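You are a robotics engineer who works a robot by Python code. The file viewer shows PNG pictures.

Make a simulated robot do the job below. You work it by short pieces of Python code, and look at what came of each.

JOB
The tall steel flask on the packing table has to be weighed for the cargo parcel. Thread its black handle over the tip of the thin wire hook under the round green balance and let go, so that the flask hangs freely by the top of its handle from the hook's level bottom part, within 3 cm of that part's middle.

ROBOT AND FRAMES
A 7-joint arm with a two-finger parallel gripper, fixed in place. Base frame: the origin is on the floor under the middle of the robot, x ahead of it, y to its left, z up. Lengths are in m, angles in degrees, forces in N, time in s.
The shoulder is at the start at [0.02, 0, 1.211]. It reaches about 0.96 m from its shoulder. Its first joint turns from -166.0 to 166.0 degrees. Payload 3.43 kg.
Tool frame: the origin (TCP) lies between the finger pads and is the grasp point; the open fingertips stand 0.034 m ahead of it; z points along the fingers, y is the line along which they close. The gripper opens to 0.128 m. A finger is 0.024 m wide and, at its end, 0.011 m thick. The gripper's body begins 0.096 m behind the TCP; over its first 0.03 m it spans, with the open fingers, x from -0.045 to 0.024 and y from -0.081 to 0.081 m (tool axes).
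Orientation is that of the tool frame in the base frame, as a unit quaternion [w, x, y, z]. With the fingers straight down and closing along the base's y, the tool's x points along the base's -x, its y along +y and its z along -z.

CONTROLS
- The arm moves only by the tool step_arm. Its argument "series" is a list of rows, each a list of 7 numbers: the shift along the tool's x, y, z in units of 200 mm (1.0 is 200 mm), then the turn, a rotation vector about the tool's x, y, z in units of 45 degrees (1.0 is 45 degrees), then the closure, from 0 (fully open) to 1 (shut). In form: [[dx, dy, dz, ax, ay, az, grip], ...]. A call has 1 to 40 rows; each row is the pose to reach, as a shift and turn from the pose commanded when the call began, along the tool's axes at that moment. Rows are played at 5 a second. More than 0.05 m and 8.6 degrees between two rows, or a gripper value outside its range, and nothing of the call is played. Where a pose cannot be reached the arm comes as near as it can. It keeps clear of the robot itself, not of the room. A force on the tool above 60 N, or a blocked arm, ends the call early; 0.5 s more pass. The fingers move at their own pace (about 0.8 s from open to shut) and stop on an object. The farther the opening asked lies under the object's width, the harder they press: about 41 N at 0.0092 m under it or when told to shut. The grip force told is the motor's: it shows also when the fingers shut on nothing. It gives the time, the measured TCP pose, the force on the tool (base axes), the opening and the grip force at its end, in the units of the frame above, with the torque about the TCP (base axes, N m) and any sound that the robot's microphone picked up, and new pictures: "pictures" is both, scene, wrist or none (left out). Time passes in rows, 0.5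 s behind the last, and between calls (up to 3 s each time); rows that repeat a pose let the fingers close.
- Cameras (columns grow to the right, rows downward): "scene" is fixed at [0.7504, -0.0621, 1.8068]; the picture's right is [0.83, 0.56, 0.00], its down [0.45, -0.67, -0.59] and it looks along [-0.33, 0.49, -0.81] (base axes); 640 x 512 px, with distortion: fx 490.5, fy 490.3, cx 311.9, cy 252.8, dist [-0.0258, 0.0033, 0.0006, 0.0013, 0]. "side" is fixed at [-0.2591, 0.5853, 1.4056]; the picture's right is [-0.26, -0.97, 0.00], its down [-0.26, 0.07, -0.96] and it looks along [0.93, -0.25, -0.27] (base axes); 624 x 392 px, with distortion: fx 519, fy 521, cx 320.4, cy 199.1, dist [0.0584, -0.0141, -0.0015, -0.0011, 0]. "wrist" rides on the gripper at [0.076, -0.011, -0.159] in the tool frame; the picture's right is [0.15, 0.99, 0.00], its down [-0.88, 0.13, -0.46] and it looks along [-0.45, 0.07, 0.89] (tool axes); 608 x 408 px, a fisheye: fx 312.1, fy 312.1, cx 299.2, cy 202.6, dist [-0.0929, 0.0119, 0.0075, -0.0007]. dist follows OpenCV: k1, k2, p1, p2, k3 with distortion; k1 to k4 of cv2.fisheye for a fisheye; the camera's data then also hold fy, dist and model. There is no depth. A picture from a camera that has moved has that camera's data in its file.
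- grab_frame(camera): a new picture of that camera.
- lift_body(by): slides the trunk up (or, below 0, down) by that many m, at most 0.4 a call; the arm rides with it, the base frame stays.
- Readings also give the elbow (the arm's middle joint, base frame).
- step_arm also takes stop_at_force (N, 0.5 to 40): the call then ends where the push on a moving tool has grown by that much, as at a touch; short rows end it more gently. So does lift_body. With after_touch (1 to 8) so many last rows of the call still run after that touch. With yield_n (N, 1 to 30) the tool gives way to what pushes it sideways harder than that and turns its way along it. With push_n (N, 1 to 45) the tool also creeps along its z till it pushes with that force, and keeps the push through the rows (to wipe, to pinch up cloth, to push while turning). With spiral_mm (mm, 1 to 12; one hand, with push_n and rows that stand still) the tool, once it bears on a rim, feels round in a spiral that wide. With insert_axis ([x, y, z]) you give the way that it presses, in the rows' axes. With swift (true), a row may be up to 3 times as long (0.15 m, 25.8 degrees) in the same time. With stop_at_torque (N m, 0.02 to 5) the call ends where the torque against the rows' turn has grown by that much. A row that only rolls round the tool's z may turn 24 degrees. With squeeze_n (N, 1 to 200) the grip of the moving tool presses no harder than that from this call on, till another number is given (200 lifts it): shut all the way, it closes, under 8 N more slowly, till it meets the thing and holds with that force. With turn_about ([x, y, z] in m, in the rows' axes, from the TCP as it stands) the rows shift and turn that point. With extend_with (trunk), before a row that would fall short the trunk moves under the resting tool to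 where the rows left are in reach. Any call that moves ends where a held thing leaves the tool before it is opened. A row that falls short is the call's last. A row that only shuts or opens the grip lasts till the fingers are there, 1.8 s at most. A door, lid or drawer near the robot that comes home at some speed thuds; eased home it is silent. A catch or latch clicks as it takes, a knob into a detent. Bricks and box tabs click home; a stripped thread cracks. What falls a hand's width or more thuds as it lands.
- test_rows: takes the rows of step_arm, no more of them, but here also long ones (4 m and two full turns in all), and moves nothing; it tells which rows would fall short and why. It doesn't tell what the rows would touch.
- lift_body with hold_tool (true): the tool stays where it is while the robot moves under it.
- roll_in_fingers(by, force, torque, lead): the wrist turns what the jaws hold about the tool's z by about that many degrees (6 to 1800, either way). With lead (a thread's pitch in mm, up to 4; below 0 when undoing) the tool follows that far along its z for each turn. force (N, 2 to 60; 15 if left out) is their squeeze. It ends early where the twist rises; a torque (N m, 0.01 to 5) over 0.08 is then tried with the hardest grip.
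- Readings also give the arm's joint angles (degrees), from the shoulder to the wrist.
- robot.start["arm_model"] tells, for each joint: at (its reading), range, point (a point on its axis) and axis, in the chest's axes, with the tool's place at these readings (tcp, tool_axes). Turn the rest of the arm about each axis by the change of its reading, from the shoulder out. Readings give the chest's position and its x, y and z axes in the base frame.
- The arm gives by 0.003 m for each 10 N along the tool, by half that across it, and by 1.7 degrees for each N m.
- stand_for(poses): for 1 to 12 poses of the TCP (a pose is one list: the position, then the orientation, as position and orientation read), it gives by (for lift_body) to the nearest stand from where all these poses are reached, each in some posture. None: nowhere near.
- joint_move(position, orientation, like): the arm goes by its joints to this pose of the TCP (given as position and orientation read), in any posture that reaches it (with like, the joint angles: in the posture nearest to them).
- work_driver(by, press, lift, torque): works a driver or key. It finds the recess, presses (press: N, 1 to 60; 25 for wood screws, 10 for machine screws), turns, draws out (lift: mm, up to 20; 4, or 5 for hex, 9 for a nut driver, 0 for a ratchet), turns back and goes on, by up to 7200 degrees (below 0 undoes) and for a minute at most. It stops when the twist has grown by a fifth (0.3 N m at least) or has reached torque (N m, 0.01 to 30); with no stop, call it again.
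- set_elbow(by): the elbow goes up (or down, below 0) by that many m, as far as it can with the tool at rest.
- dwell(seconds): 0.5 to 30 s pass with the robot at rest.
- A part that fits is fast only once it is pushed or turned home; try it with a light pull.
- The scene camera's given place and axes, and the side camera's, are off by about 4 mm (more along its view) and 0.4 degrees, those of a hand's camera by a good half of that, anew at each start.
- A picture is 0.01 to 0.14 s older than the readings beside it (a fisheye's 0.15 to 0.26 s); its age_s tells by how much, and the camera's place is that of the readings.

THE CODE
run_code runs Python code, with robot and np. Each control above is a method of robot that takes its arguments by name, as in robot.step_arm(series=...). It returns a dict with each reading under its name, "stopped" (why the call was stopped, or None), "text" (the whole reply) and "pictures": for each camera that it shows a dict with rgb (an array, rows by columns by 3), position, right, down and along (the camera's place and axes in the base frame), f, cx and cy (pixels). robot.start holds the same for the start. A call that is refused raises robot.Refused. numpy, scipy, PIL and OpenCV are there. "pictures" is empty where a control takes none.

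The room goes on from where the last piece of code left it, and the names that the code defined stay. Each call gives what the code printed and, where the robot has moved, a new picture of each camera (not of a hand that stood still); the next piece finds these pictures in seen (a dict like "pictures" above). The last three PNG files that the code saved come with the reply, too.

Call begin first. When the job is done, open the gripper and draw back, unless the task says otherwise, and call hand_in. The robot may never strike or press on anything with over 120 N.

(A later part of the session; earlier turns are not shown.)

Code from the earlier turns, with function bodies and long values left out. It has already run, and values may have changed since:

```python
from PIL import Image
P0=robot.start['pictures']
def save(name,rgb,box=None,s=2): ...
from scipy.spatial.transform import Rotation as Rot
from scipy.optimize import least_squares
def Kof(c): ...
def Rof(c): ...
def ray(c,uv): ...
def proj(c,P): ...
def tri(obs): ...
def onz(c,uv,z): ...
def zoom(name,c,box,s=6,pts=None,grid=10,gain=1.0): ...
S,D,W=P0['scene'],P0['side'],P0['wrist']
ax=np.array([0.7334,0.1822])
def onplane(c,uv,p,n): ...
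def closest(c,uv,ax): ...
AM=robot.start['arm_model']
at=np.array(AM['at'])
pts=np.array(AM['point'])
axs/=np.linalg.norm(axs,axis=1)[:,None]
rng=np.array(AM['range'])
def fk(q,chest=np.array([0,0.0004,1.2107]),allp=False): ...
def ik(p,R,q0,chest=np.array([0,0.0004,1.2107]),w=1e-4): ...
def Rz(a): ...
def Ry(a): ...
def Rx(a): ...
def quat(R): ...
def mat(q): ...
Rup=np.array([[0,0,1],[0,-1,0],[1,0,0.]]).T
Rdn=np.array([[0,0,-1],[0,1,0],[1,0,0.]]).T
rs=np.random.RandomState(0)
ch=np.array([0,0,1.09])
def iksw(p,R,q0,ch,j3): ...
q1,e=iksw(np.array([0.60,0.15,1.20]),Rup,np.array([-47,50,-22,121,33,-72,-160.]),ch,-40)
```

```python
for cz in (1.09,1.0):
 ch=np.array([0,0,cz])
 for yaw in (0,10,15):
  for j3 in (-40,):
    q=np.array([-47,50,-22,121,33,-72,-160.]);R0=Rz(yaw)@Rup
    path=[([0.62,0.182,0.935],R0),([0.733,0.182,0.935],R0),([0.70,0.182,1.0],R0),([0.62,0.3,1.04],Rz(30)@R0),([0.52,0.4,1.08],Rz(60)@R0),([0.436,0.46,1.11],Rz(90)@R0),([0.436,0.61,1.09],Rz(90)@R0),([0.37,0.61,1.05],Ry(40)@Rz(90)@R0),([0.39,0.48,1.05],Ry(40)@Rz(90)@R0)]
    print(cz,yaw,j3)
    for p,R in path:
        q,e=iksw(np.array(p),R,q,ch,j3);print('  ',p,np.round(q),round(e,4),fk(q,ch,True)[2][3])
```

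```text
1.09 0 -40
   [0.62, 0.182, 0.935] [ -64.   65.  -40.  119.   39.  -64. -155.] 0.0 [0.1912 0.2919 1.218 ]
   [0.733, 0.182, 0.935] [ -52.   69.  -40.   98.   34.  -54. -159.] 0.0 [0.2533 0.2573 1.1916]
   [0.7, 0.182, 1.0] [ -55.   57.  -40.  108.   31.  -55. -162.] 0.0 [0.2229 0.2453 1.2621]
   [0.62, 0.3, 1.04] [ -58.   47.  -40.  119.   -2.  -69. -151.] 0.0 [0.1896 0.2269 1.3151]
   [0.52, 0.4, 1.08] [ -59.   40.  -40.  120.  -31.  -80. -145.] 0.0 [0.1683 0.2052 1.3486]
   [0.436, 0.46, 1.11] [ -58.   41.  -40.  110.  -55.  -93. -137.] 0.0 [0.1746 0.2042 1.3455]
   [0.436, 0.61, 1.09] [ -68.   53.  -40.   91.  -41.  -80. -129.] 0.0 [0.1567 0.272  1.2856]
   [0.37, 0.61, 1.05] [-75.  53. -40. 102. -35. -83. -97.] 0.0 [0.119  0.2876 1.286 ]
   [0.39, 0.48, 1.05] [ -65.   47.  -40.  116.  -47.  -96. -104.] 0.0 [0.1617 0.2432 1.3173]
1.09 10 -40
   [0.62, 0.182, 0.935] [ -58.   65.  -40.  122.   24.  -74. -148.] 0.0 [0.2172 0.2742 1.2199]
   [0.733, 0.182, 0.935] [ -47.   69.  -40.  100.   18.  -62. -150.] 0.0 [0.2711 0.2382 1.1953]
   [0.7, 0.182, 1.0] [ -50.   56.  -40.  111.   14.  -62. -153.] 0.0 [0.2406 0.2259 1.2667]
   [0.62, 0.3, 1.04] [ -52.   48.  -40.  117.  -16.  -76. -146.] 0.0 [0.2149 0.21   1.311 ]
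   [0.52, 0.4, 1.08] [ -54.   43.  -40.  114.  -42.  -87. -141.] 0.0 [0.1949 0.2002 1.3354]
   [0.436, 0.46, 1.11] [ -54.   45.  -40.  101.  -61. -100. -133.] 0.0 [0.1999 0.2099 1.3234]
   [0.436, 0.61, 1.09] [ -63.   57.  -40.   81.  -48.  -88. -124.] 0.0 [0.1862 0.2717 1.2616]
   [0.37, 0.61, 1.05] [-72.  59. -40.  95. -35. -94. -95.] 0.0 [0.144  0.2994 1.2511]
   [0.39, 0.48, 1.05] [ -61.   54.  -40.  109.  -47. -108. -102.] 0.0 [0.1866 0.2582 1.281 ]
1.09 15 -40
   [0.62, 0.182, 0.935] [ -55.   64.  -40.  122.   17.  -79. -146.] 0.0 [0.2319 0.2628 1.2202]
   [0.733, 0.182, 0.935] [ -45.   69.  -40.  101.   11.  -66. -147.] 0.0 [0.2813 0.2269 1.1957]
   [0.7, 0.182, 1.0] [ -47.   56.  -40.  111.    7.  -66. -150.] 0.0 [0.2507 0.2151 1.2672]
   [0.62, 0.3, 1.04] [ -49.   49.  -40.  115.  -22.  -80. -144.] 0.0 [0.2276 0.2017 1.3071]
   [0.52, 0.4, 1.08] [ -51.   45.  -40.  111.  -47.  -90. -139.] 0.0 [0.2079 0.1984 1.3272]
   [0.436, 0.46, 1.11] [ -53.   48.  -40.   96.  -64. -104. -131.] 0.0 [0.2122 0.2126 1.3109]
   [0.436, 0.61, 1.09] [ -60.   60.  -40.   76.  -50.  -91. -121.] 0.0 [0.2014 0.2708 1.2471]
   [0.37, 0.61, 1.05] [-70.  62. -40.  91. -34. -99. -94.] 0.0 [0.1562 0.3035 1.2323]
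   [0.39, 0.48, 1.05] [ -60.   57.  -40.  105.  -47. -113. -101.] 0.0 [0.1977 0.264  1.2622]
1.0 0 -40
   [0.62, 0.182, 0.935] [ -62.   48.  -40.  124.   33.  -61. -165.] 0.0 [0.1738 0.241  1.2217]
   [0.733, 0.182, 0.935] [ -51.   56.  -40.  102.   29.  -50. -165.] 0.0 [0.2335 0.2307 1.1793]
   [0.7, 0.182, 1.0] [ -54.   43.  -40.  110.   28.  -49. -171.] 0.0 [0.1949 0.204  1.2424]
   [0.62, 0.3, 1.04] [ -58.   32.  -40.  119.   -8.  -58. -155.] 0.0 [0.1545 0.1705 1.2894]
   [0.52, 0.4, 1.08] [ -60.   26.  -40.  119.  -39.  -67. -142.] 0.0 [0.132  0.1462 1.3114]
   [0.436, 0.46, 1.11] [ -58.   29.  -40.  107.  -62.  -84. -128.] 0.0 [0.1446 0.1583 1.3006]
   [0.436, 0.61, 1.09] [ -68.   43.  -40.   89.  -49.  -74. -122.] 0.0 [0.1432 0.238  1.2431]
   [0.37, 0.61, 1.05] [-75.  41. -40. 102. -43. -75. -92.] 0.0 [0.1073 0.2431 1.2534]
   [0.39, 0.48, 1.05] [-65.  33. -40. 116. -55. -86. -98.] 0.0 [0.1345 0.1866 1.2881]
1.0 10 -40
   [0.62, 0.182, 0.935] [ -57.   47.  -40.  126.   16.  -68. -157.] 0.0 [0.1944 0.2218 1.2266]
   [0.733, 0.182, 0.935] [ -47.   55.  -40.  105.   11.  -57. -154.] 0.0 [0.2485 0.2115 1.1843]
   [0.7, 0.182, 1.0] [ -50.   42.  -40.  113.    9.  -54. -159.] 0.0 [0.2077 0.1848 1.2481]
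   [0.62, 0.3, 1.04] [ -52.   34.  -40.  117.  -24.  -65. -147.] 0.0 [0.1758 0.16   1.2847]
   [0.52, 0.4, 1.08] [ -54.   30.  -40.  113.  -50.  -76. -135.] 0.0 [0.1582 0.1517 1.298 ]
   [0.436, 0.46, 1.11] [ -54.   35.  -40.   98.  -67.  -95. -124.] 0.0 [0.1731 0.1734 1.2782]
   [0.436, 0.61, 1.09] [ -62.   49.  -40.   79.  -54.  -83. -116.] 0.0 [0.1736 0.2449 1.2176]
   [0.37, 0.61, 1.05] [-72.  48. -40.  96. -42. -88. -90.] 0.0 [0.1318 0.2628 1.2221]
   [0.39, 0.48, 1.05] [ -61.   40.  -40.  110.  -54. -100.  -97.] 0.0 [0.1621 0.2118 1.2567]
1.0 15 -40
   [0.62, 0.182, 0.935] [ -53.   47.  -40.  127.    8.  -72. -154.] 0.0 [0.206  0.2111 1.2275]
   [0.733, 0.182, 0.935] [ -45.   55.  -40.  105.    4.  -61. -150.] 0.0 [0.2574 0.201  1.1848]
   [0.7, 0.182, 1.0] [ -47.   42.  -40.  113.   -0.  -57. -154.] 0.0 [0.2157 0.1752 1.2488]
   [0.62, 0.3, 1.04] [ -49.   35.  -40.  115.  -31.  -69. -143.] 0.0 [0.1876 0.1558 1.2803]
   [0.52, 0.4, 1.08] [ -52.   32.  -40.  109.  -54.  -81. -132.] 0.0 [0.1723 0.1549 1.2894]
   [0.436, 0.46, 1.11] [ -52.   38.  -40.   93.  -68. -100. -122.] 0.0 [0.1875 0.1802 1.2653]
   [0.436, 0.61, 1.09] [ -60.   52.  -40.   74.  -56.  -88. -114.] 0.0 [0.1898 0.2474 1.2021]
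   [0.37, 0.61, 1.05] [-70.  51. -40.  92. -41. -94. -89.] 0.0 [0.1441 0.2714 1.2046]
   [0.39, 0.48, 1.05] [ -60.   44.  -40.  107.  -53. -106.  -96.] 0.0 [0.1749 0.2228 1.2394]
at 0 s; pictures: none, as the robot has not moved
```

```python
def show(r):
    print({k:r.get(k) for k in ('stopped','clock','position','orientation','wrist_force','moment','finger_gap','gripper_force','joint angles','elbow','chest position')})
    extra=[l for l in r['text'].split('\n') if l.split(':')[0] not in ('clock','position','orientation','wrist_force','moment','finger_gap','gripper_force','joint angles','elbow','chest position','chest axes','trunk travel left (down, up)')]
    if extra: print(extra)
Rg=Rz(10)@Rup
p1=np.array([0.57,0.153,1.24])
q1,e=iksw(p1,Rg,np.array([-47,50,-22,121,33,-72,-160.]),np.array([0,0,1.2107]),-45);print(q1,e)
for t in np.linspace(0,1,9):
    p,R=fk(at*(1-t)+q1*t);print(p,R[:,2])
r=robot.joint_move(position=p1.tolist(),orientation=quat(Rg),like=q1.tolist());show(r)
```

```text
[ -60.7529   23.8482  -45.      137.7406    8.9231  -62.9887 -167.3005] 1.95584627138199e-12
[0.474  0.0734 1.3229] [ 0.  0. -1.]
[0.5231 0.0956 1.272 ] [ 0.1766  0.0257 -0.984 ]
[0.5629 0.1151 1.2308] [ 0.3506  0.0488 -0.9353]
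[0.593  0.1305 1.2009] [ 0.5169  0.0677 -0.8533]
[0.6127 0.1414 1.1834] [ 0.6694  0.0829 -0.7382]
[0.6213 0.1479 1.1791] [ 0.8007  0.0968 -0.5911]
[0.6177 0.1511 1.1879] [ 0.9028  0.1134 -0.4149]
[0.601  0.1524 1.2089] [ 0.9669  0.1376 -0.215 ]
[0.57   0.1534 1.24  ] [0.9848 0.1736 0.    ]
{'stopped': None, 'clock': 4.3, 'position': [0.5687, 0.1525, 1.2397], 'orientation': [-0.062, 0.706, 0.061, 0.703], 'wrist_force': [0.4, 0.4, 0.0], 'moment': [0.04, -0.04, -0.04], 'finger_gap': 0.1281, 'gripper_force': 0.1, 'joint angles': [-60.7, 23.7, -45.1, 137.9, 8.6, -62.9, -167.1], 'elbow': [0.1242, 0.134, 1.531], 'chest position': [-0.0, 0.0004, 1.2108]}
at 4 s; pictures: scene, wrist, side
```

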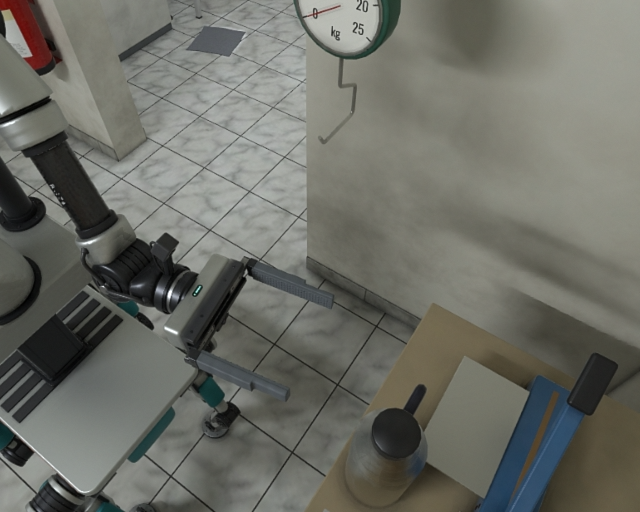

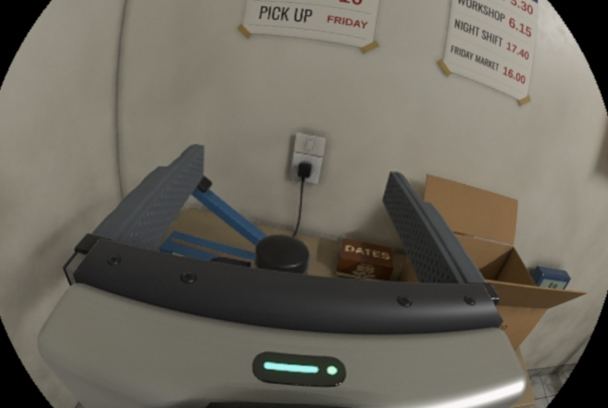

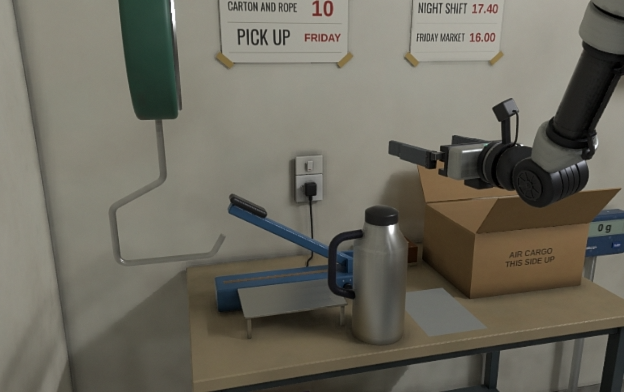

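```python
cmd={'p':p1.copy(),'R':Rg.copy(),'g':0.0}
last={}
def rows_to(p,R,g=None,step=0.02,astep=4.0,hold=0,ease=True,pivot=None,n=None):
    p=np.array(p,float);p0,R0=cmd['p'],cmd['R'];g=cmd['g'] if g is None else g
    rv=Rot.from_matrix(R0.T@R).as_rotvec();d=p-p0
    if n is None: n=int(max(1,np.ceil(max(np.linalg.norm(d)/step,np.degrees(np.linalg.norm(rv))/astep)*(1.5 if ease else 1))))
    rows=[]
    for i in range(1,n+1):
        t=i/n
        if ease: t=t*t*(3-2*t)
        if pivot is None: dp=R0.T@d*t
        else:
            pv=np.array(pivot);Ri=R0@Rot.from_rotvec(rv*t).as_matrix()
            a=p0+R0@pv;b=p+R@pv
            dp=R0.T@(a+(b-a)*t-Ri@pv-p0)
        rows.append([*(dp/0.2),*(np.degrees(rv*t)/45),g])
    rows+= [rows[-1]]*hold
    return [[float(x) for x in r] for r in rows]
def go(p,R=None,g=None,step=0.02,astep=4.0,hold=0,ease=True,pivot=None,n=None,quiet=False,**kw):
    global last
    R=cmd['R'] if R is None else R
    rows=rows_to(p,R,g,step,astep,hold,ease,pivot,n)
    r=robot.step_arm(series=rows,**kw);last=r
    if g is not None: cmd['g']=g
    if r['stopped']:
        cmd['p']=np.array(r['position']);cmd['R']=mat(r['orientation'])
    else:
        cmd['p']=np.array(p,float);cmd['R']=R.copy()
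    if not quiet: show(r)
    return r
r=robot.lift_body(by=-0.15);show(r)
cmd['p'][2]-=0.15
zt=Rg[:,2]
G=np.array([0.7334,0.1822,0.94])
print(robot.test_rows(series=rows_to(G-0.14*zt,Rg))['text'])
r=go(G-0.14*zt,Rg)
```

```text
{'stopped': None, 'clock': 6.5, 'position': [0.5697, 0.1519, 1.0921], 'orientation': [-0.063, 0.705, 0.062, 0.704], 'wrist_force': [1.1, 0.4, -0.1], 'moment': [-0.02, -0.01, 0.03], 'finger_gap': 0.1281, 'gripper_force': 0.0, 'joint angles': [-60.9, 24.0, -45.2, 137.7, 8.7, -63.0, -166.8], 'elbow': [0.1265, 0.135, 1.3774], 'chest position': [-0.0011, 0.0003, 1.0616]}
every row is in reach
{'stopped': None, 'clock': 9.5, 'position': [0.5977, 0.1584, 0.9379], 'orientation': [-0.063, 0.705, 0.062, 0.704], 'wrist_force': [-0.2, 0.7, -0.1], 'moment': [-0.02, 0.02, -0.03], 'finger_gap': 0.1281, 'gripper_force': 0.0, 'joint angles': [-55.9, 56.9, -39.3, 129.2, 18.6, -77.7, -150.0], 'elbow': [0.216, 0.2487, 1.2335], 'chest position': [0.0004, 0.0013, 1.0609]}
["joints allow a turn about the tool's z of: [360.0, -90.0]"]
at 10 s; pictures: scene, wrist, side
```

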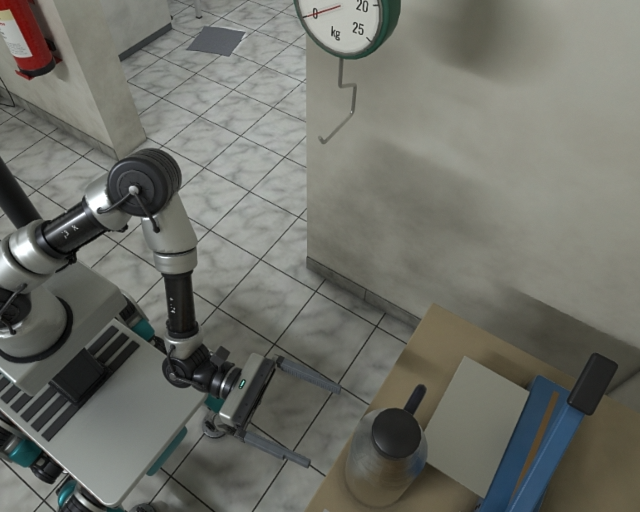

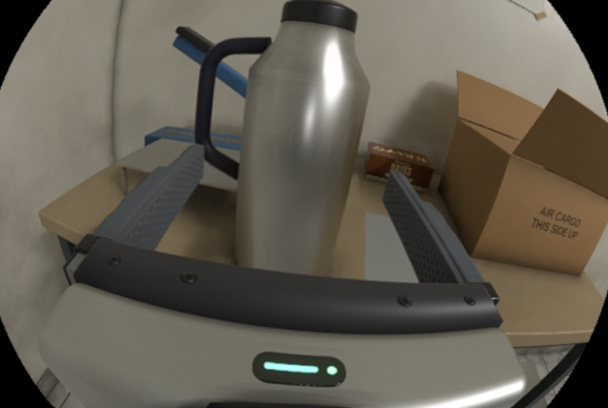

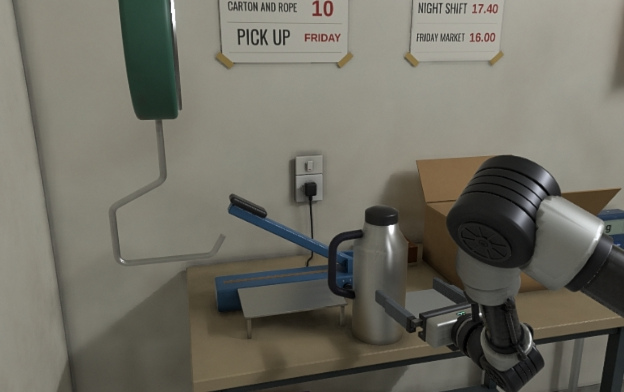

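```python
W1=seen['wrist'];S1=seen['scene'];D1=seen['side'];r1=last
def tool(r): return np.array(r['position']),mat(r['orientation'])
def fingerpts(r):
    p,R=tool(r);g=r['finger_gap']/2
    return np.array([p+R@np.array([sx*0.012,sy*(g+t),0.034]) for sy in (-1,1) for sx in (-1,1) for t in (0,0.011)])
def sil(c,ax,prof):
    d=ax-np.array(c['position'])[:2];L=np.linalg.norm(d);d/=L;n=np.array([-d[1],d[0]]);out=[]
    for z,rr in prof:
        for s in (-1,1):
            out.append([*(ax-d*rr*rr/L+s*n*rr*np.sqrt(1-rr*rr/L/L)),z])
    return np.array(out)
prof=[(z,0.059) for z in np.arange(0.8,1.001,0.02)]+[(1.037,0.0386),(1.056,0.035),(1.074,0.035)]
hp=np.array([[0.7334,y,z] for y,z in [(0.2255,1.0305),(0.2637,1.0284),(0.2837,1.0202),(0.2913,1.0029),(0.2928,0.9642),(0.2925,0.9222),(0.2826,0.9033),(0.2619,0.8935),(0.2409,0.8872)]])
zoom('a.png',W1,(170,0,430,290),4,pts=proj(W1,np.r_[sil(W1,ax,prof),hp,fingerpts(r1)]),grid=20,gain=1.3)
zoom('b.png',S1,(250,340,445,512),5,pts=proj(S1,np.r_[sil(S1,ax,prof),hp,fingerpts(r1)]),grid=20,gain=1.3)
zoom('c.png',D1,(315,190,480,355),6,pts=proj(D1,np.r_[sil(D1,ax,prof),hp,fingerpts(r1)]),grid=20,gain=1.3)
```

```text
at 10 s; pictures: a.png, b.png, c.png
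```

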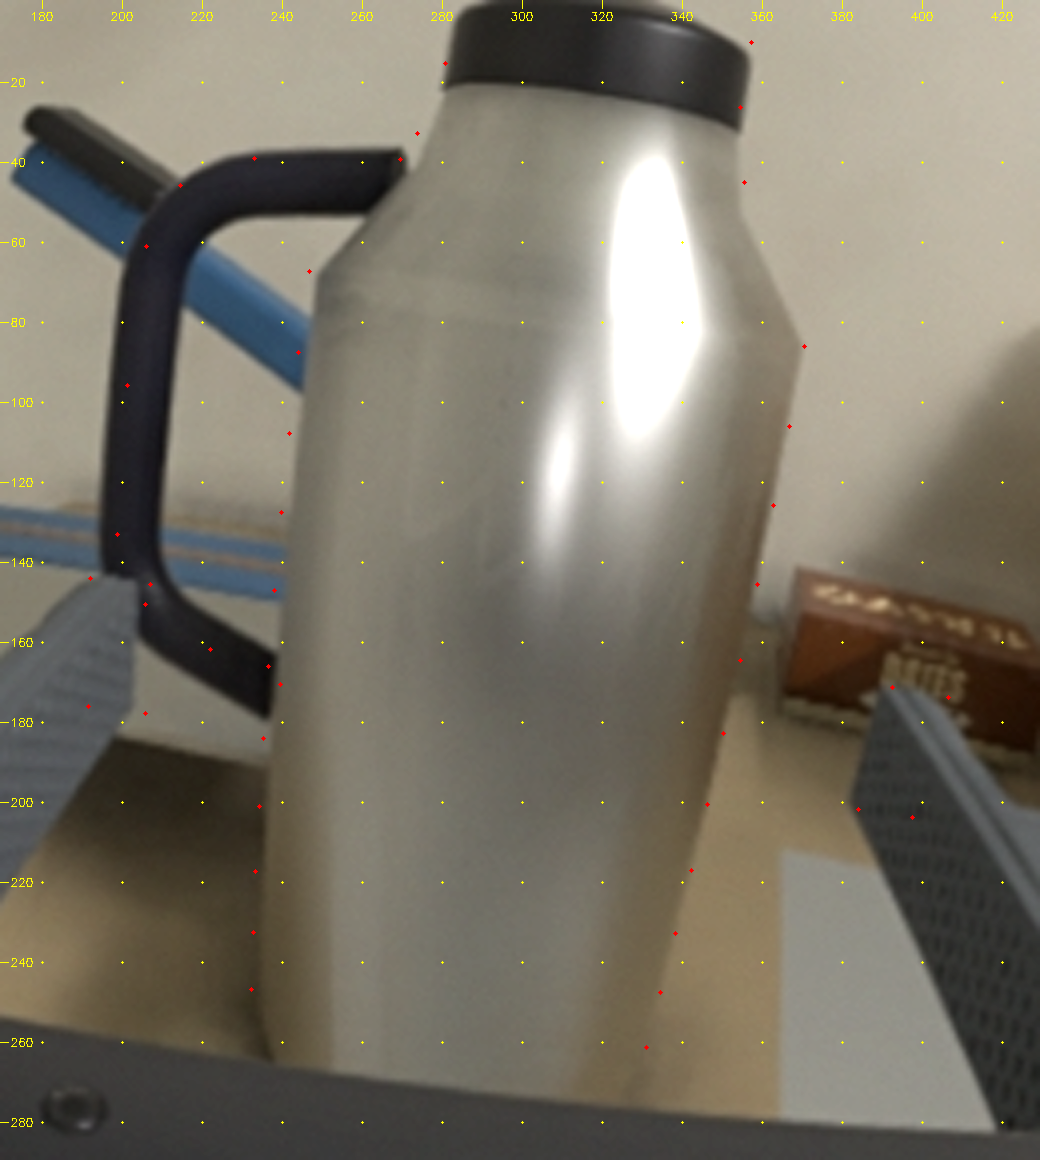

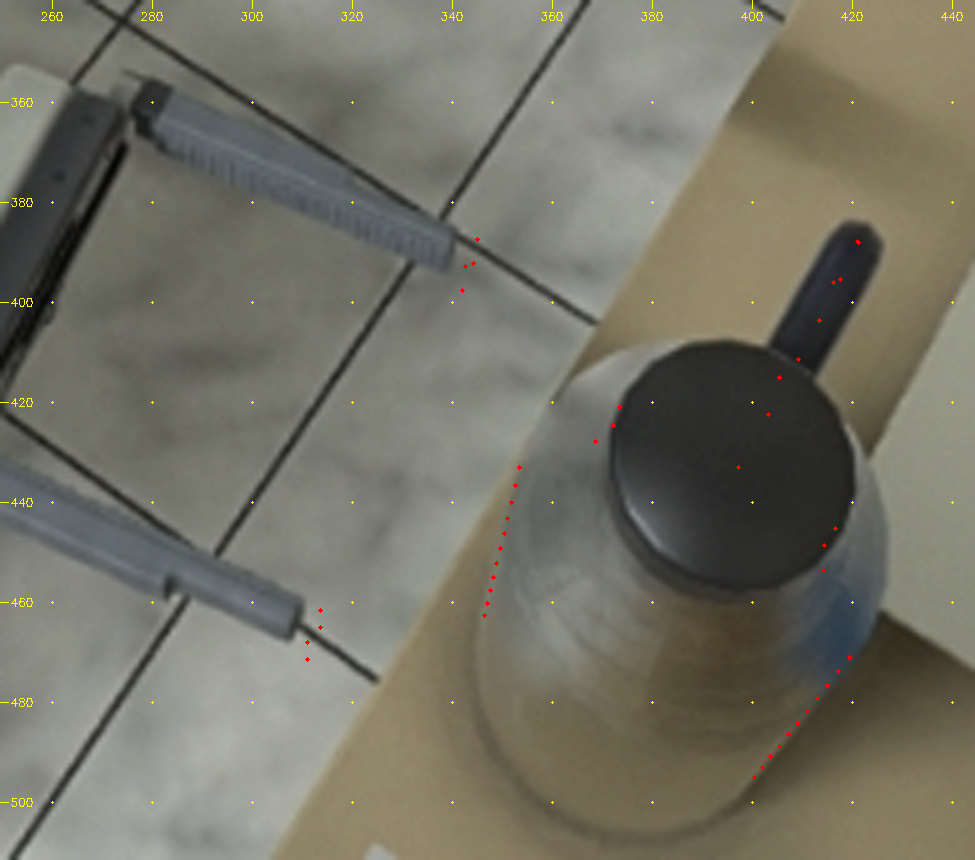

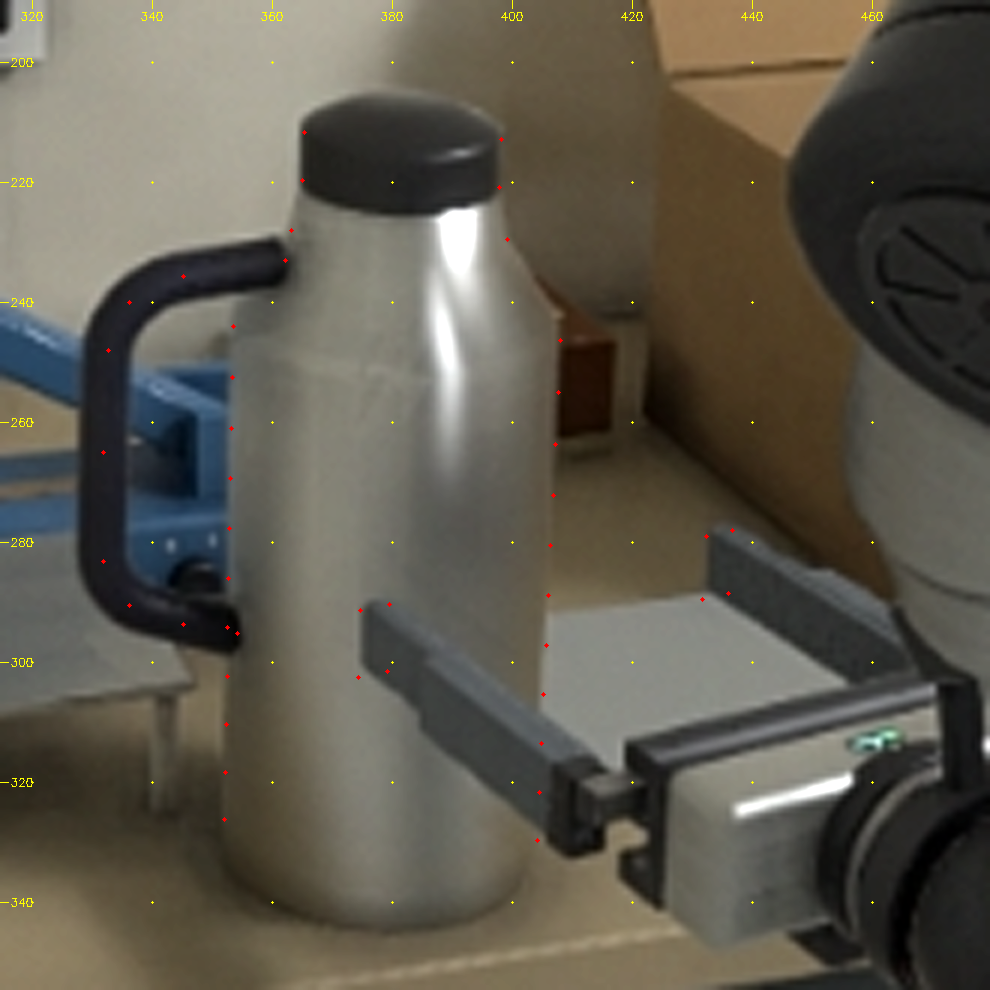

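```python
r=go(G-0.065*zt,Rg,stop_at_force=4,pictures='both')
r2=r
W2=robot.grab_frame(camera='wrist')['pictures']['wrist'];S2=robot.grab_frame(camera='scene')['pictures']['scene'];D2=robot.grab_frame(camera='side')['pictures']['side']
zoom('a.png',W2,(140,0,450,290),4,pts=proj(W2,np.r_[sil(W2,ax,prof),hp,fingerpts(r2)]),grid=20,gain=1.3)
zoom('b.png',S2,(280,360,445,512),6,pts=proj(S2,np.r_[sil(S2,ax,prof),hp,fingerpts(r2)]),grid=20,gain=1.3)
```

```text
{'stopped': None, 'clock': 13.0, 'position': [0.6689, 0.1688, 0.9391], 'orientation': [-0.064, 0.705, 0.062, 0.704], 'wrist_force': [-0.5, 0.1, 0.3], 'moment': [-0.02, 0.02, -0.01], 'finger_gap': 0.1281, 'gripper_force': 0.0, 'joint angles': [-51.4, 59.4, -40.0, 116.1, 16.1, -68.8, -150.8], 'elbow': [0.2386, 0.2369, 1.2186], 'chest position': [0.0002, -0.0008, 1.0606]}
["joints allow a turn about the tool's z of: [360.0, -90.0]"]
at 13 s; pictures: scene, wrist, side, a.png, b.png
```

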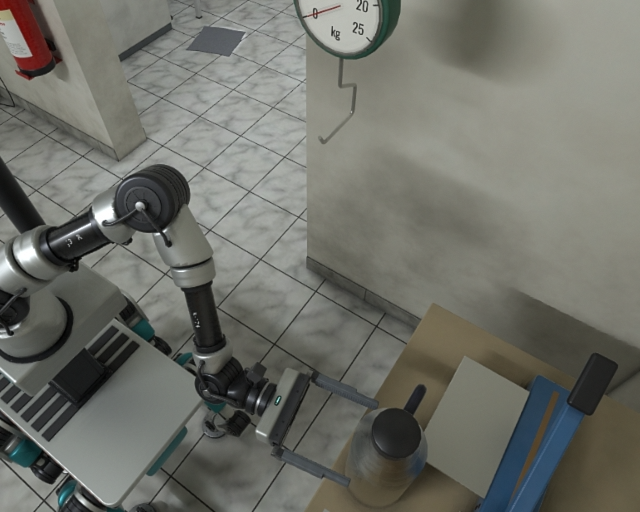

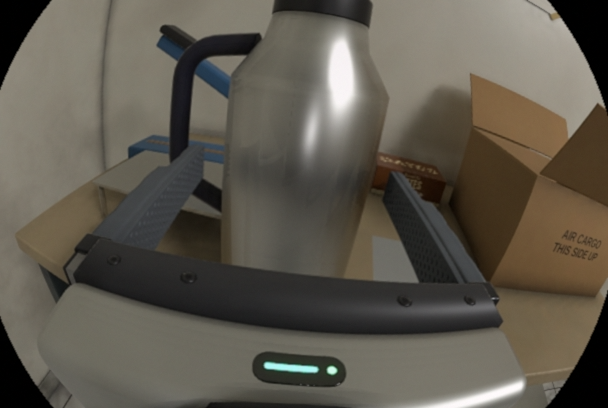

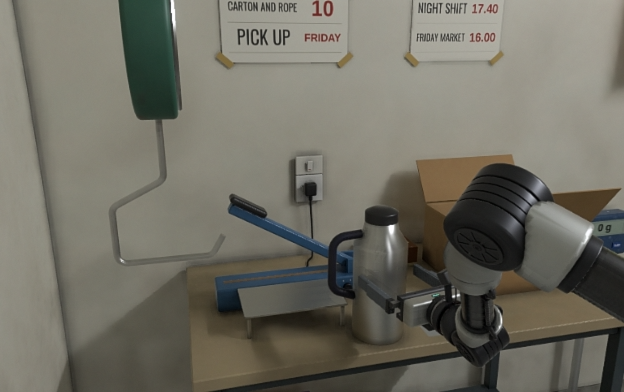

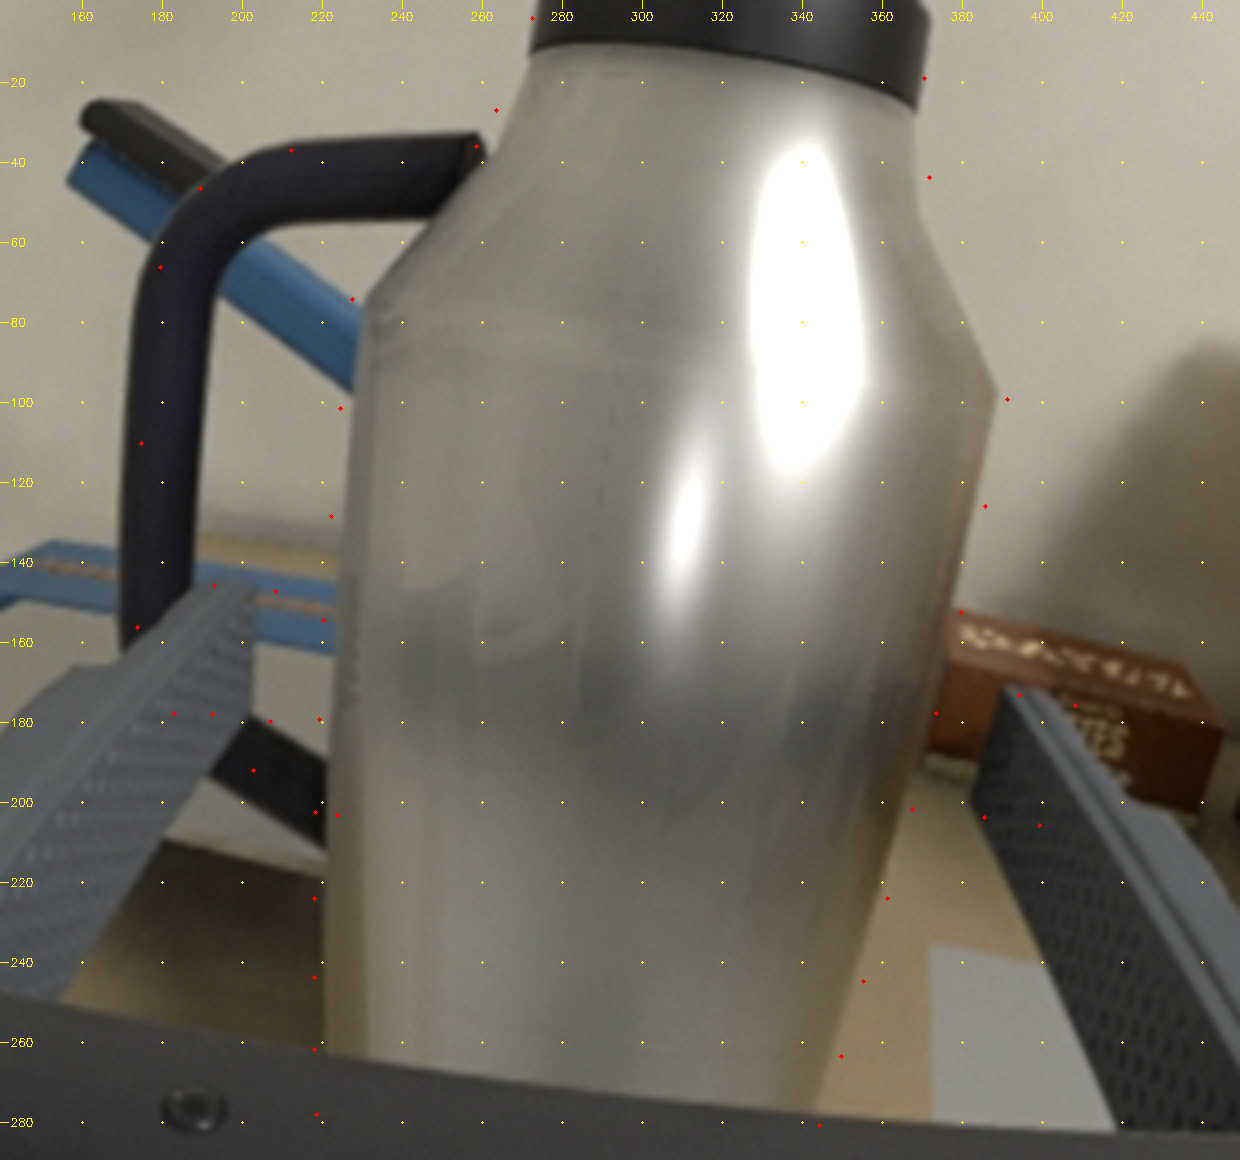

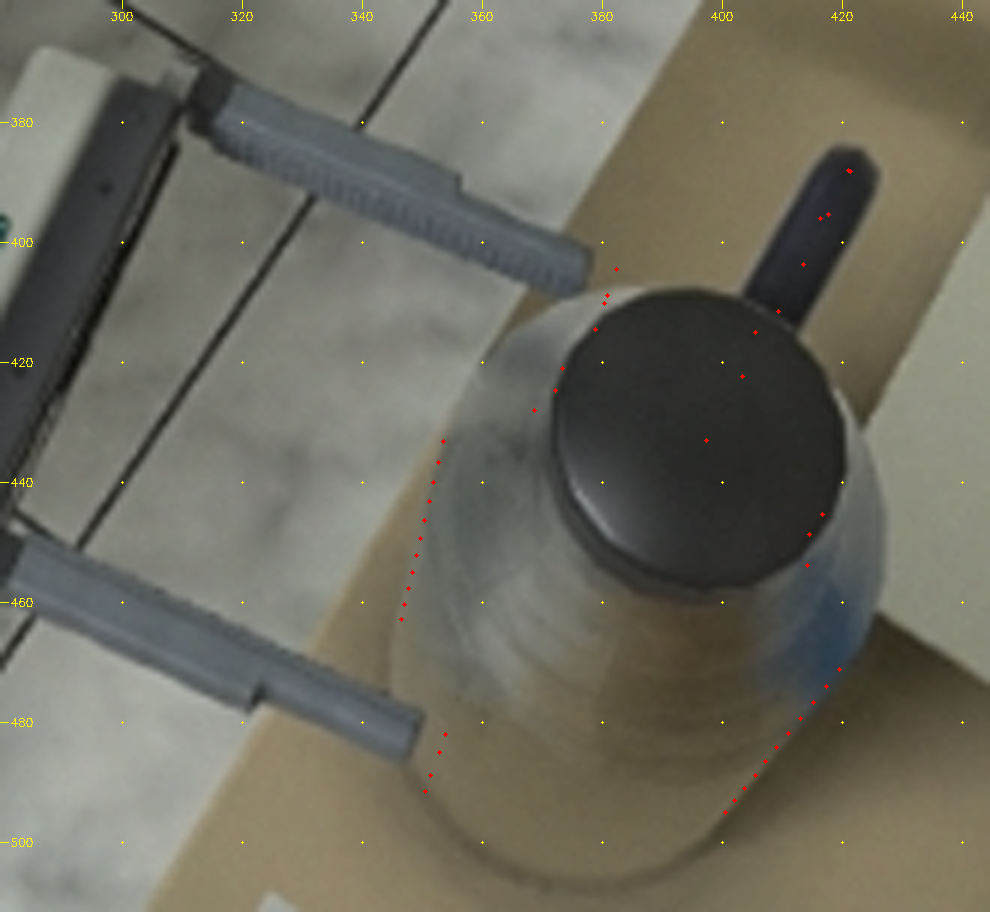

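```python
def corr(c,x):
    # x: rotvec (cam frame) , translation (cam frame)
    c=dict(c);R=Rof(c);R2=Rot.from_rotvec(x[:3]).as_matrix()@R
    c['position']=np.array(c['position'])+R.T@x[3:6];c['right'],c['down'],c['along']=R2;return c
def camtool(c):
    Rc=Rof(P0['wrist'])@mat([0,0,1,0])   # cam axes in tool frame
    pc=mat([0,0,1,0]).T@(P0['wrist']['position']-np.array(robot.start['position']))
    R=Rof(c).T@Rc
    return np.array(c['position'])-R@pc,R
print(camtool(W2),camtool(W1))
silW1=[(248.7,70),(246.2,90),(243.5,110),(239.5,150),(236.5,190),(235,230),(369.8,87),(365.3,106),(361.3,126),(357.3,146),(353,165),(345,200),(336.5,233)]
silW2=[(231,78),(228,101),(225,128),(222.8,154),(220.5,203),(220.3,244),(388.5,99),(383.3,126),(377.3,152),(371.3,178),(365.3,202),(353.3,245)]
silW0=[(303,210),(303,240),(351,200),(357.3,220),(362.5,242)]
silD=[(352.5,270),(406.5,270),(351.7,320),(404,320)]
silS=[(350.3,440),(346,460),(410,480),(402,491)]
tipsW=[((0.012,-0.064,0.034),(204.5,144.5)),((0.012,0.064,0.034),(390.8,170.5)),((-0.012,-0.064,0.034),(203,177)),((-0.012,0.064,0.034),(382,201))]
def dist_axis(c,uv,a):
    o,d=ray(c,uv);dd=d[:2]/np.linalg.norm(d[:2]);v=a-o[:2];return abs(dd[0]*v[1]-dd[1]*v[0])
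def res(x):
    a=x[:2];rr=x[2];cw=x[3:9];out=[]
    for c,L in ((W1,silW1),(W2,silW2),(W,silW0)):
        cc=corr(c,cw);out+=[(dist_axis(cc,uv,a)-rr)/0.0008 for uv in L]
    p,R=camtool(W2);cc=corr(W2,cw)
    for t,uv in tipsW: out+=list((proj(cc,p+R@np.array(t))-uv)/1.0)
    out+=[(dist_axis(D,uv,a)-rr)/0.003 for uv in silD]
    out+=list(cw[:3]/np.radians(0.25))+list(cw[3:]/0.0025)
    return np.array(out)
f=least_squares(res,np.r_[ax,0.059,np.zeros(6)]);print(f.x,f.fun.round(1))
cw=f.x[3:9]
p,R=camtool(W2);print('flask axis in tool',R.T@(np.r_[f.x[:2],p[2]]-p))
```

```text
(array([0.6703, 0.1682, 0.9412]), array([[ 0.0019,  0.1769,  0.9842],
       [-0.0032, -0.9841,  0.177 ],
       [ 1.0001, -0.0034, -0.0013]])) (array([0.598 , 0.1563, 0.9393]), array([[ 0.0011,  0.1764,  0.9843],
       [-0.0024, -0.9843,  0.1765],
       [ 1.    , -0.0026, -0.0007]]))
[ 0.7406  0.1799  0.0588  0.0082  0.0071  0.0024  0.0051 -0.0018 -0.0002] [-0.6 -0.6 -0.   0.3  0.4 -0.3  0.6 -0.4 -0.4 -0.2 -0.4 -0.4 -1.1 -1.4 -0.9 -0.3  0.1  0.3  0.1 -0.3  0.1 -0.   0.3  0.5  0.5  0.5  0.9  1.2  2.1
 -0.6  0.9 -0.3  0.2 -0.2  1.2 -0.4  0.5 -0.1  0.3  0.2  0.2  0.1  1.9  1.6  0.5  2.1 -0.7 -0.1]
flask axis in tool [0.0001 0.0009 0.0713]
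at 13 s; pictures: none, as the robot has not moved
```

```python
yt=Rg[:,1]
tgt=cmd['p']+0.071*zt+0.0005*yt; tgt[2]=0.933
print(tgt)
r=go(tgt,Rg,stop_at_force=3,step=0.01)
W3=robot.grab_frame(camera='wrist')['pictures']['wrist'];S3=robot.grab_frame(camera='scene')['pictures']['scene']
zoom('a.png',W3,(100,0,500,300),3,grid=20,gain=1.3)
zoom('b.png',S3,(300,360,465,512),6,grid=20,gain=1.3)
```

```text
[0.7394 0.1827 0.933 ]
{'stopped': None, 'clock': 16.5, 'position': [0.7397, 0.184, 0.9317], 'orientation': [-0.062, 0.705, 0.061, 0.704], 'wrist_force': [1.0, -0.4, 0.8], 'moment': [-0.01, -0.02, -0.02], 'finger_gap': 0.1281, 'gripper_force': 0.1, 'joint angles': [-46.4, 64.7, -39.5, 100.6, 15.8, -60.1, -151.6], 'elbow': [0.2673, 0.2295, 1.1943], 'chest position': [-0.0004, -0.0004, 1.0614]}
["joints allow a turn about the tool's z of: [360.0, -90.0]"]
at 17 s; pictures: scene, wrist, side, a.png, b.png
```

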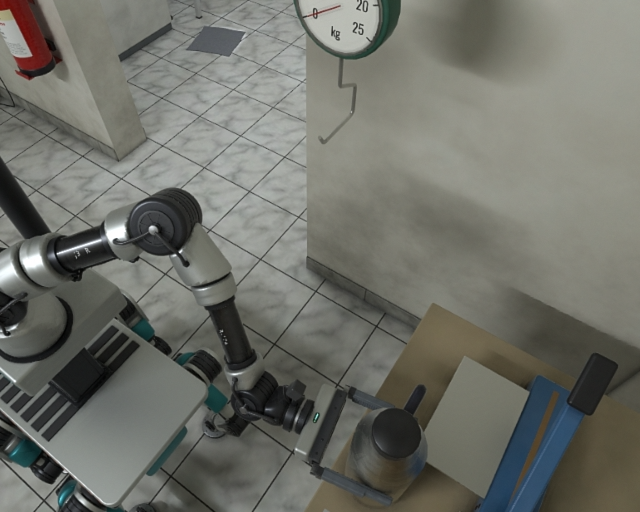

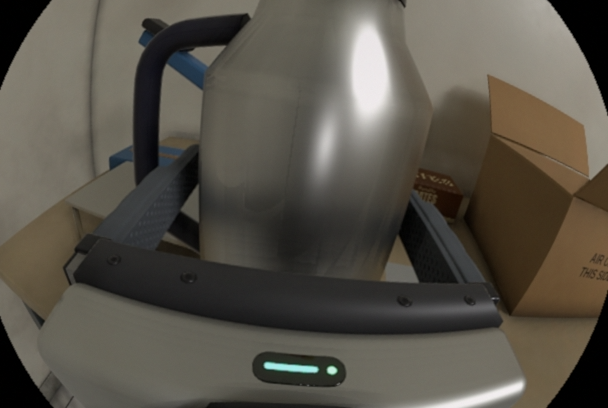

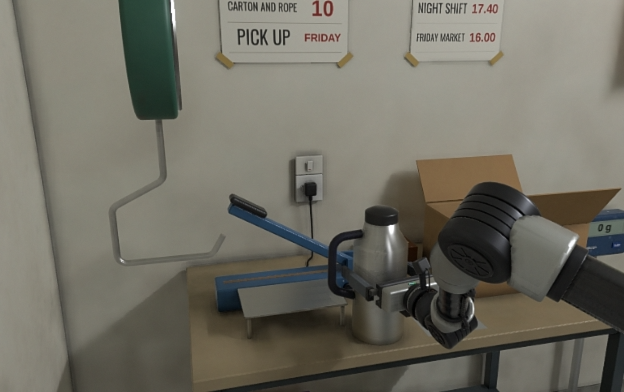

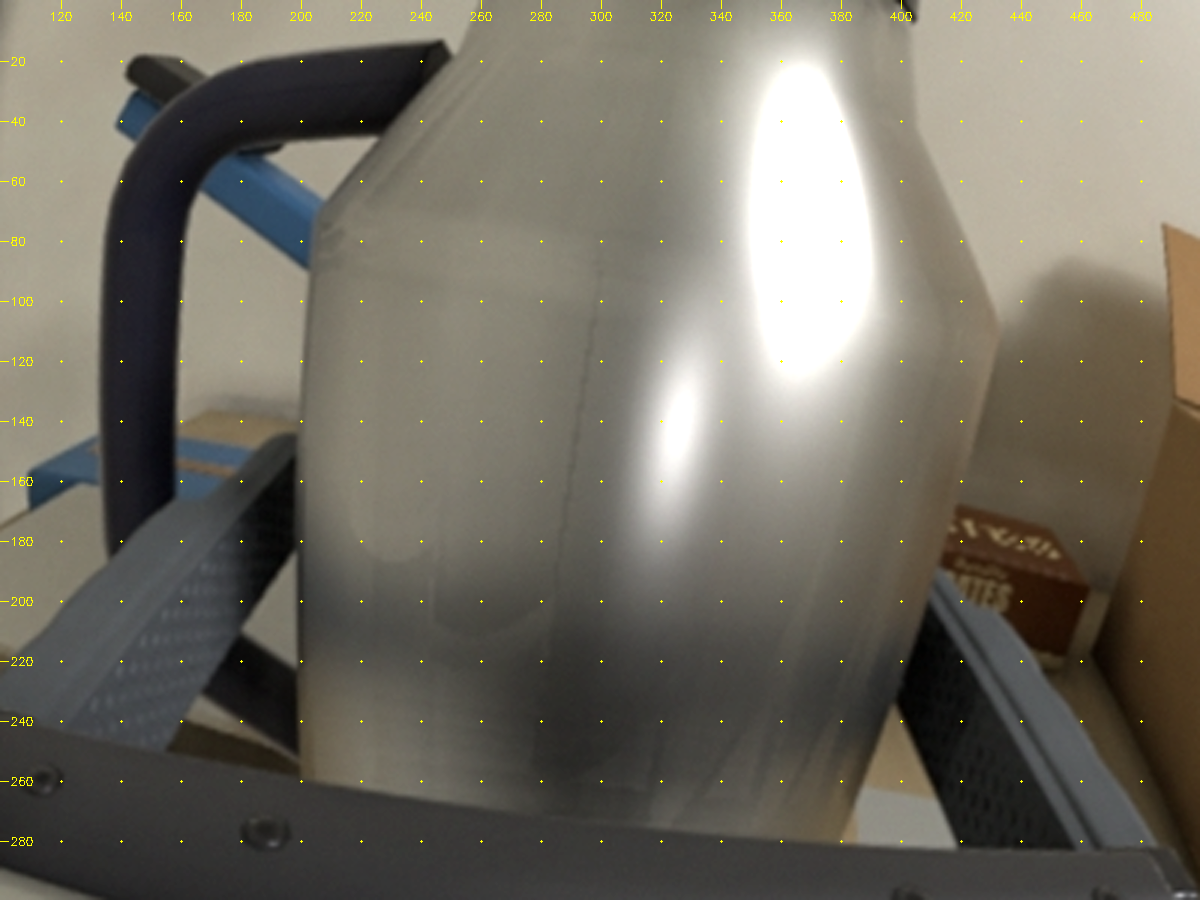

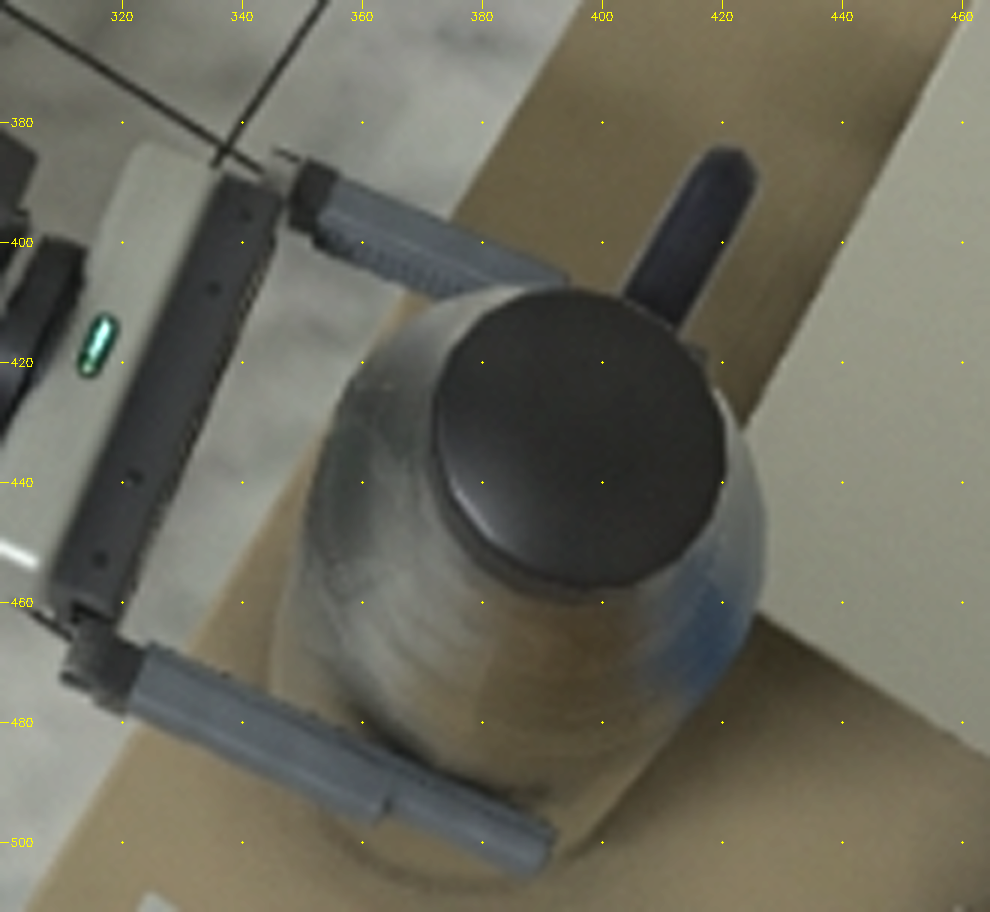

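```python
silW3=[(204,75),(201.8,100),(199.5,140),(198.7,180),(198.7,220),(432,111),(424.5,140),(418,168),(408,205),(396,243),(384,275)]
cc=corr(W3,cw)
f3=least_squares(lambda a:[(dist_axis(cc,uv,a)-0.0588)/0.0008 for uv in silW3],[0.74,0.18]);print(f3.x,f3.fun.round(1))
p,R=camtool(W3);off=R.T@(np.r_[f3.x,p[2]]-p);print(p,off)
r=go(cmd['p']+np.clip(off[1],-0.004,0.004)*yt,Rg,hold=2)
r=robot.dwell(seconds=1.5);show(r);F0=np.array(r['wrist_force']);M0=np.array(r['moment'])
r=go(cmd['p'],Rg,g=0.06,hold=2)
r=go(cmd['p'],Rg,g=1.0,hold=5)
```

```text
[0.7419 0.1784] [ 0.  -0.  -0.1 -0.2  0.2 -0.9 -1.2 -0.5  0.3  1.   1.2]
[0.7404 0.1816 0.9344] [0.     0.0035 0.0009]
{'stopped': None, 'clock': 17.2, 'position': [0.74, 0.1816, 0.9342], 'orientation': [-0.065, 0.705, 0.063, 0.703], 'wrist_force': [0.2, 0.1, 0.1], 'moment': [0.03, -0.03, -0.02], 'finger_gap': 0.1281, 'gripper_force': 0.0, 'joint angles': [-46.1, 64.6, -39.6, 100.7, 15.4, -60.1, -151.2], 'elbow': [0.2687, 0.2252, 1.1899], 'chest position': [-0.0004, -0.0004, 1.0614]}
['mean force: [0.24, 0.06, -0.13]', "joints allow a turn about the tool's z of: [360.0, -90.0]"]
{'stopped': None, 'clock': 18.7, 'position': [0.7404, 0.1811, 0.934], 'orientation': [-0.063, 0.705, 0.061, 0.704], 'wrist_force': [0.1, 0.5, -0.5], 'moment': [-0.05, 0.0, 0.02], 'finger_gap': 0.1281, 'gripper_force': 0.1, 'joint angles': [-46.1, 64.6, -39.7, 100.6, 15.3, -60.2, -151.2], 'elbow': [0.2687, 0.2252, 1.1899], 'chest position': [-0.0004, -0.0004, 1.0614]}
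['mean force: [0.17, 0.13, 0.13]']
{'stopped': None, 'clock': 19.7, 'position': [0.7404, 0.1811, 0.934], 'orientation': [-0.063, 0.706, 0.061, 0.703], 'wrist_force': [0.0, 0.8, -0.2], 'moment': [0.02, 0.04, -0.04], 'finger_gap': 0.12, 'gripper_force': 0.0, 'joint angles': [-46.1, 64.6, -39.7, 100.6, 15.3, -60.2, -151.2], 'elbow': [0.2687, 0.2252, 1.1899], 'chest position': [-0.0004, -0.0004, 1.0614]}
['mean force: [-0.19, 0.21, 0.04]', "joints allow a turn about the tool's z of: [360.0, -90.0]"]
{'stopped': None, 'clock': 21.3, 'position': [0.7408, 0.1802, 0.9334], 'orientation': [-0.063, 0.706, 0.061, 0.703], 'wrist_force': [0.2, 0.0, 0.3], 'moment': [0.0, -0.02, -0.01], 'finger_gap': 0.1173, 'gripper_force': 41.3, 'joint angles': [-46.1, 64.6, -39.7, 100.6, 15.3, -60.2, -151.2], 'elbow': [0.2687, 0.2252, 1.1899], 'chest position': [-0.0004, -0.0004, 1.0614]}
['mean force: [-0.11, -0.05, -0.14]', "joints allow a turn about the tool's z of: [360.0, -90.0]"]
at 21 s; pictures: scene, wrist, side
```

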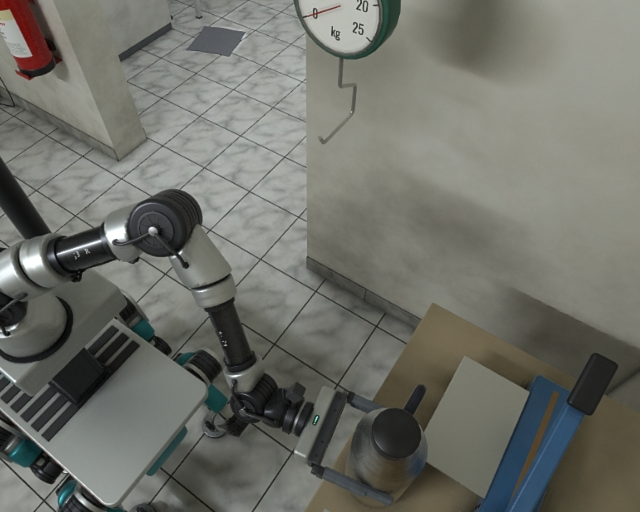

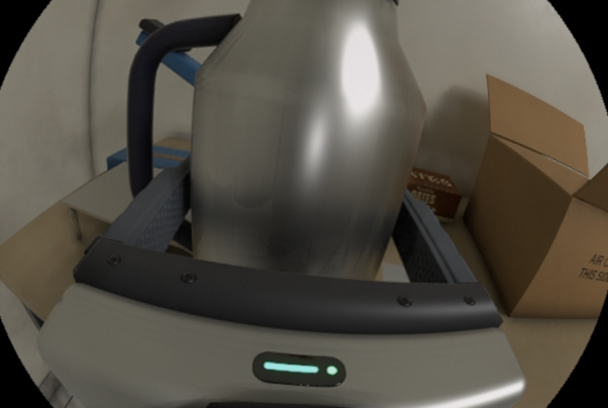

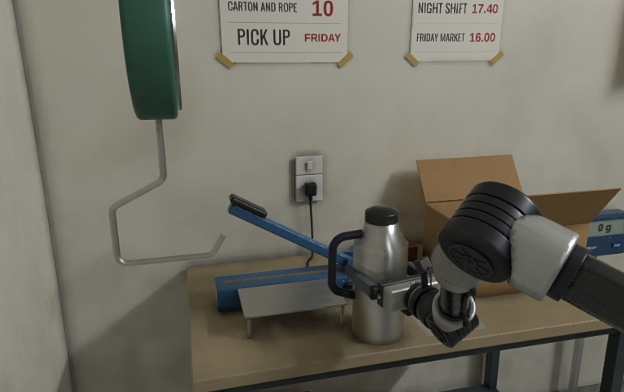

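```python
Wg=seen['wrist'];rg=last;Gcmd=cmd['p'].copy()
r=go(cmd['p']+[0,0,0.02],step=0.006,hold=3)
r=robot.dwell(seconds=2);show(r)
Wl=robot.grab_frame(camera='wrist')['pictures']['wrist']
Image.fromarray(np.hstack([Wg['rgb'],Wl['rgb']])).save('a.png')
```

```text
{'stopped': None, 'clock': 23.7, 'position': [0.7405, 0.1805, 0.9529], 'orientation': [-0.063, 0.705, 0.06, 0.703], 'wrist_force': [-0.7, -0.5, 0.0], 'moment': [0.21, 0.18, -0.02], 'finger_gap': 0.1175, 'gripper_force': 41.3, 'joint angles': [-46.8, 62.2, -40.7, 101.7, 14.0, -58.9, -151.0], 'elbow': [0.2636, 0.223, 1.2044], 'chest position': [-0.0004, -0.0004, 1.0614]}
['mean force: [-0.38, -0.78, -0.13]', "joints allow a turn about the tool's z of: [360.0, -100.0]"]
{'stopped': None, 'clock': 25.7, 'position': [0.7406, 0.1804, 0.9528], 'orientation': [-0.064, 0.705, 0.061, 0.703], 'wrist_force': [0.5, 0.1, 0.7], 'moment': [0.23, 0.12, 0.02], 'finger_gap': 0.1175, 'gripper_force': 41.1, 'joint angles': [-46.7, 62.2, -40.7, 101.7, 14.0, -58.9, -150.9], 'elbow': [0.2636, 0.223, 1.2044], 'chest position': [-0.0004, -0.0004, 1.0614]}
['mean force: [-0.04, -0.17, 0.41]']
at 26 s; pictures: scene, wrist, side, a.png
```

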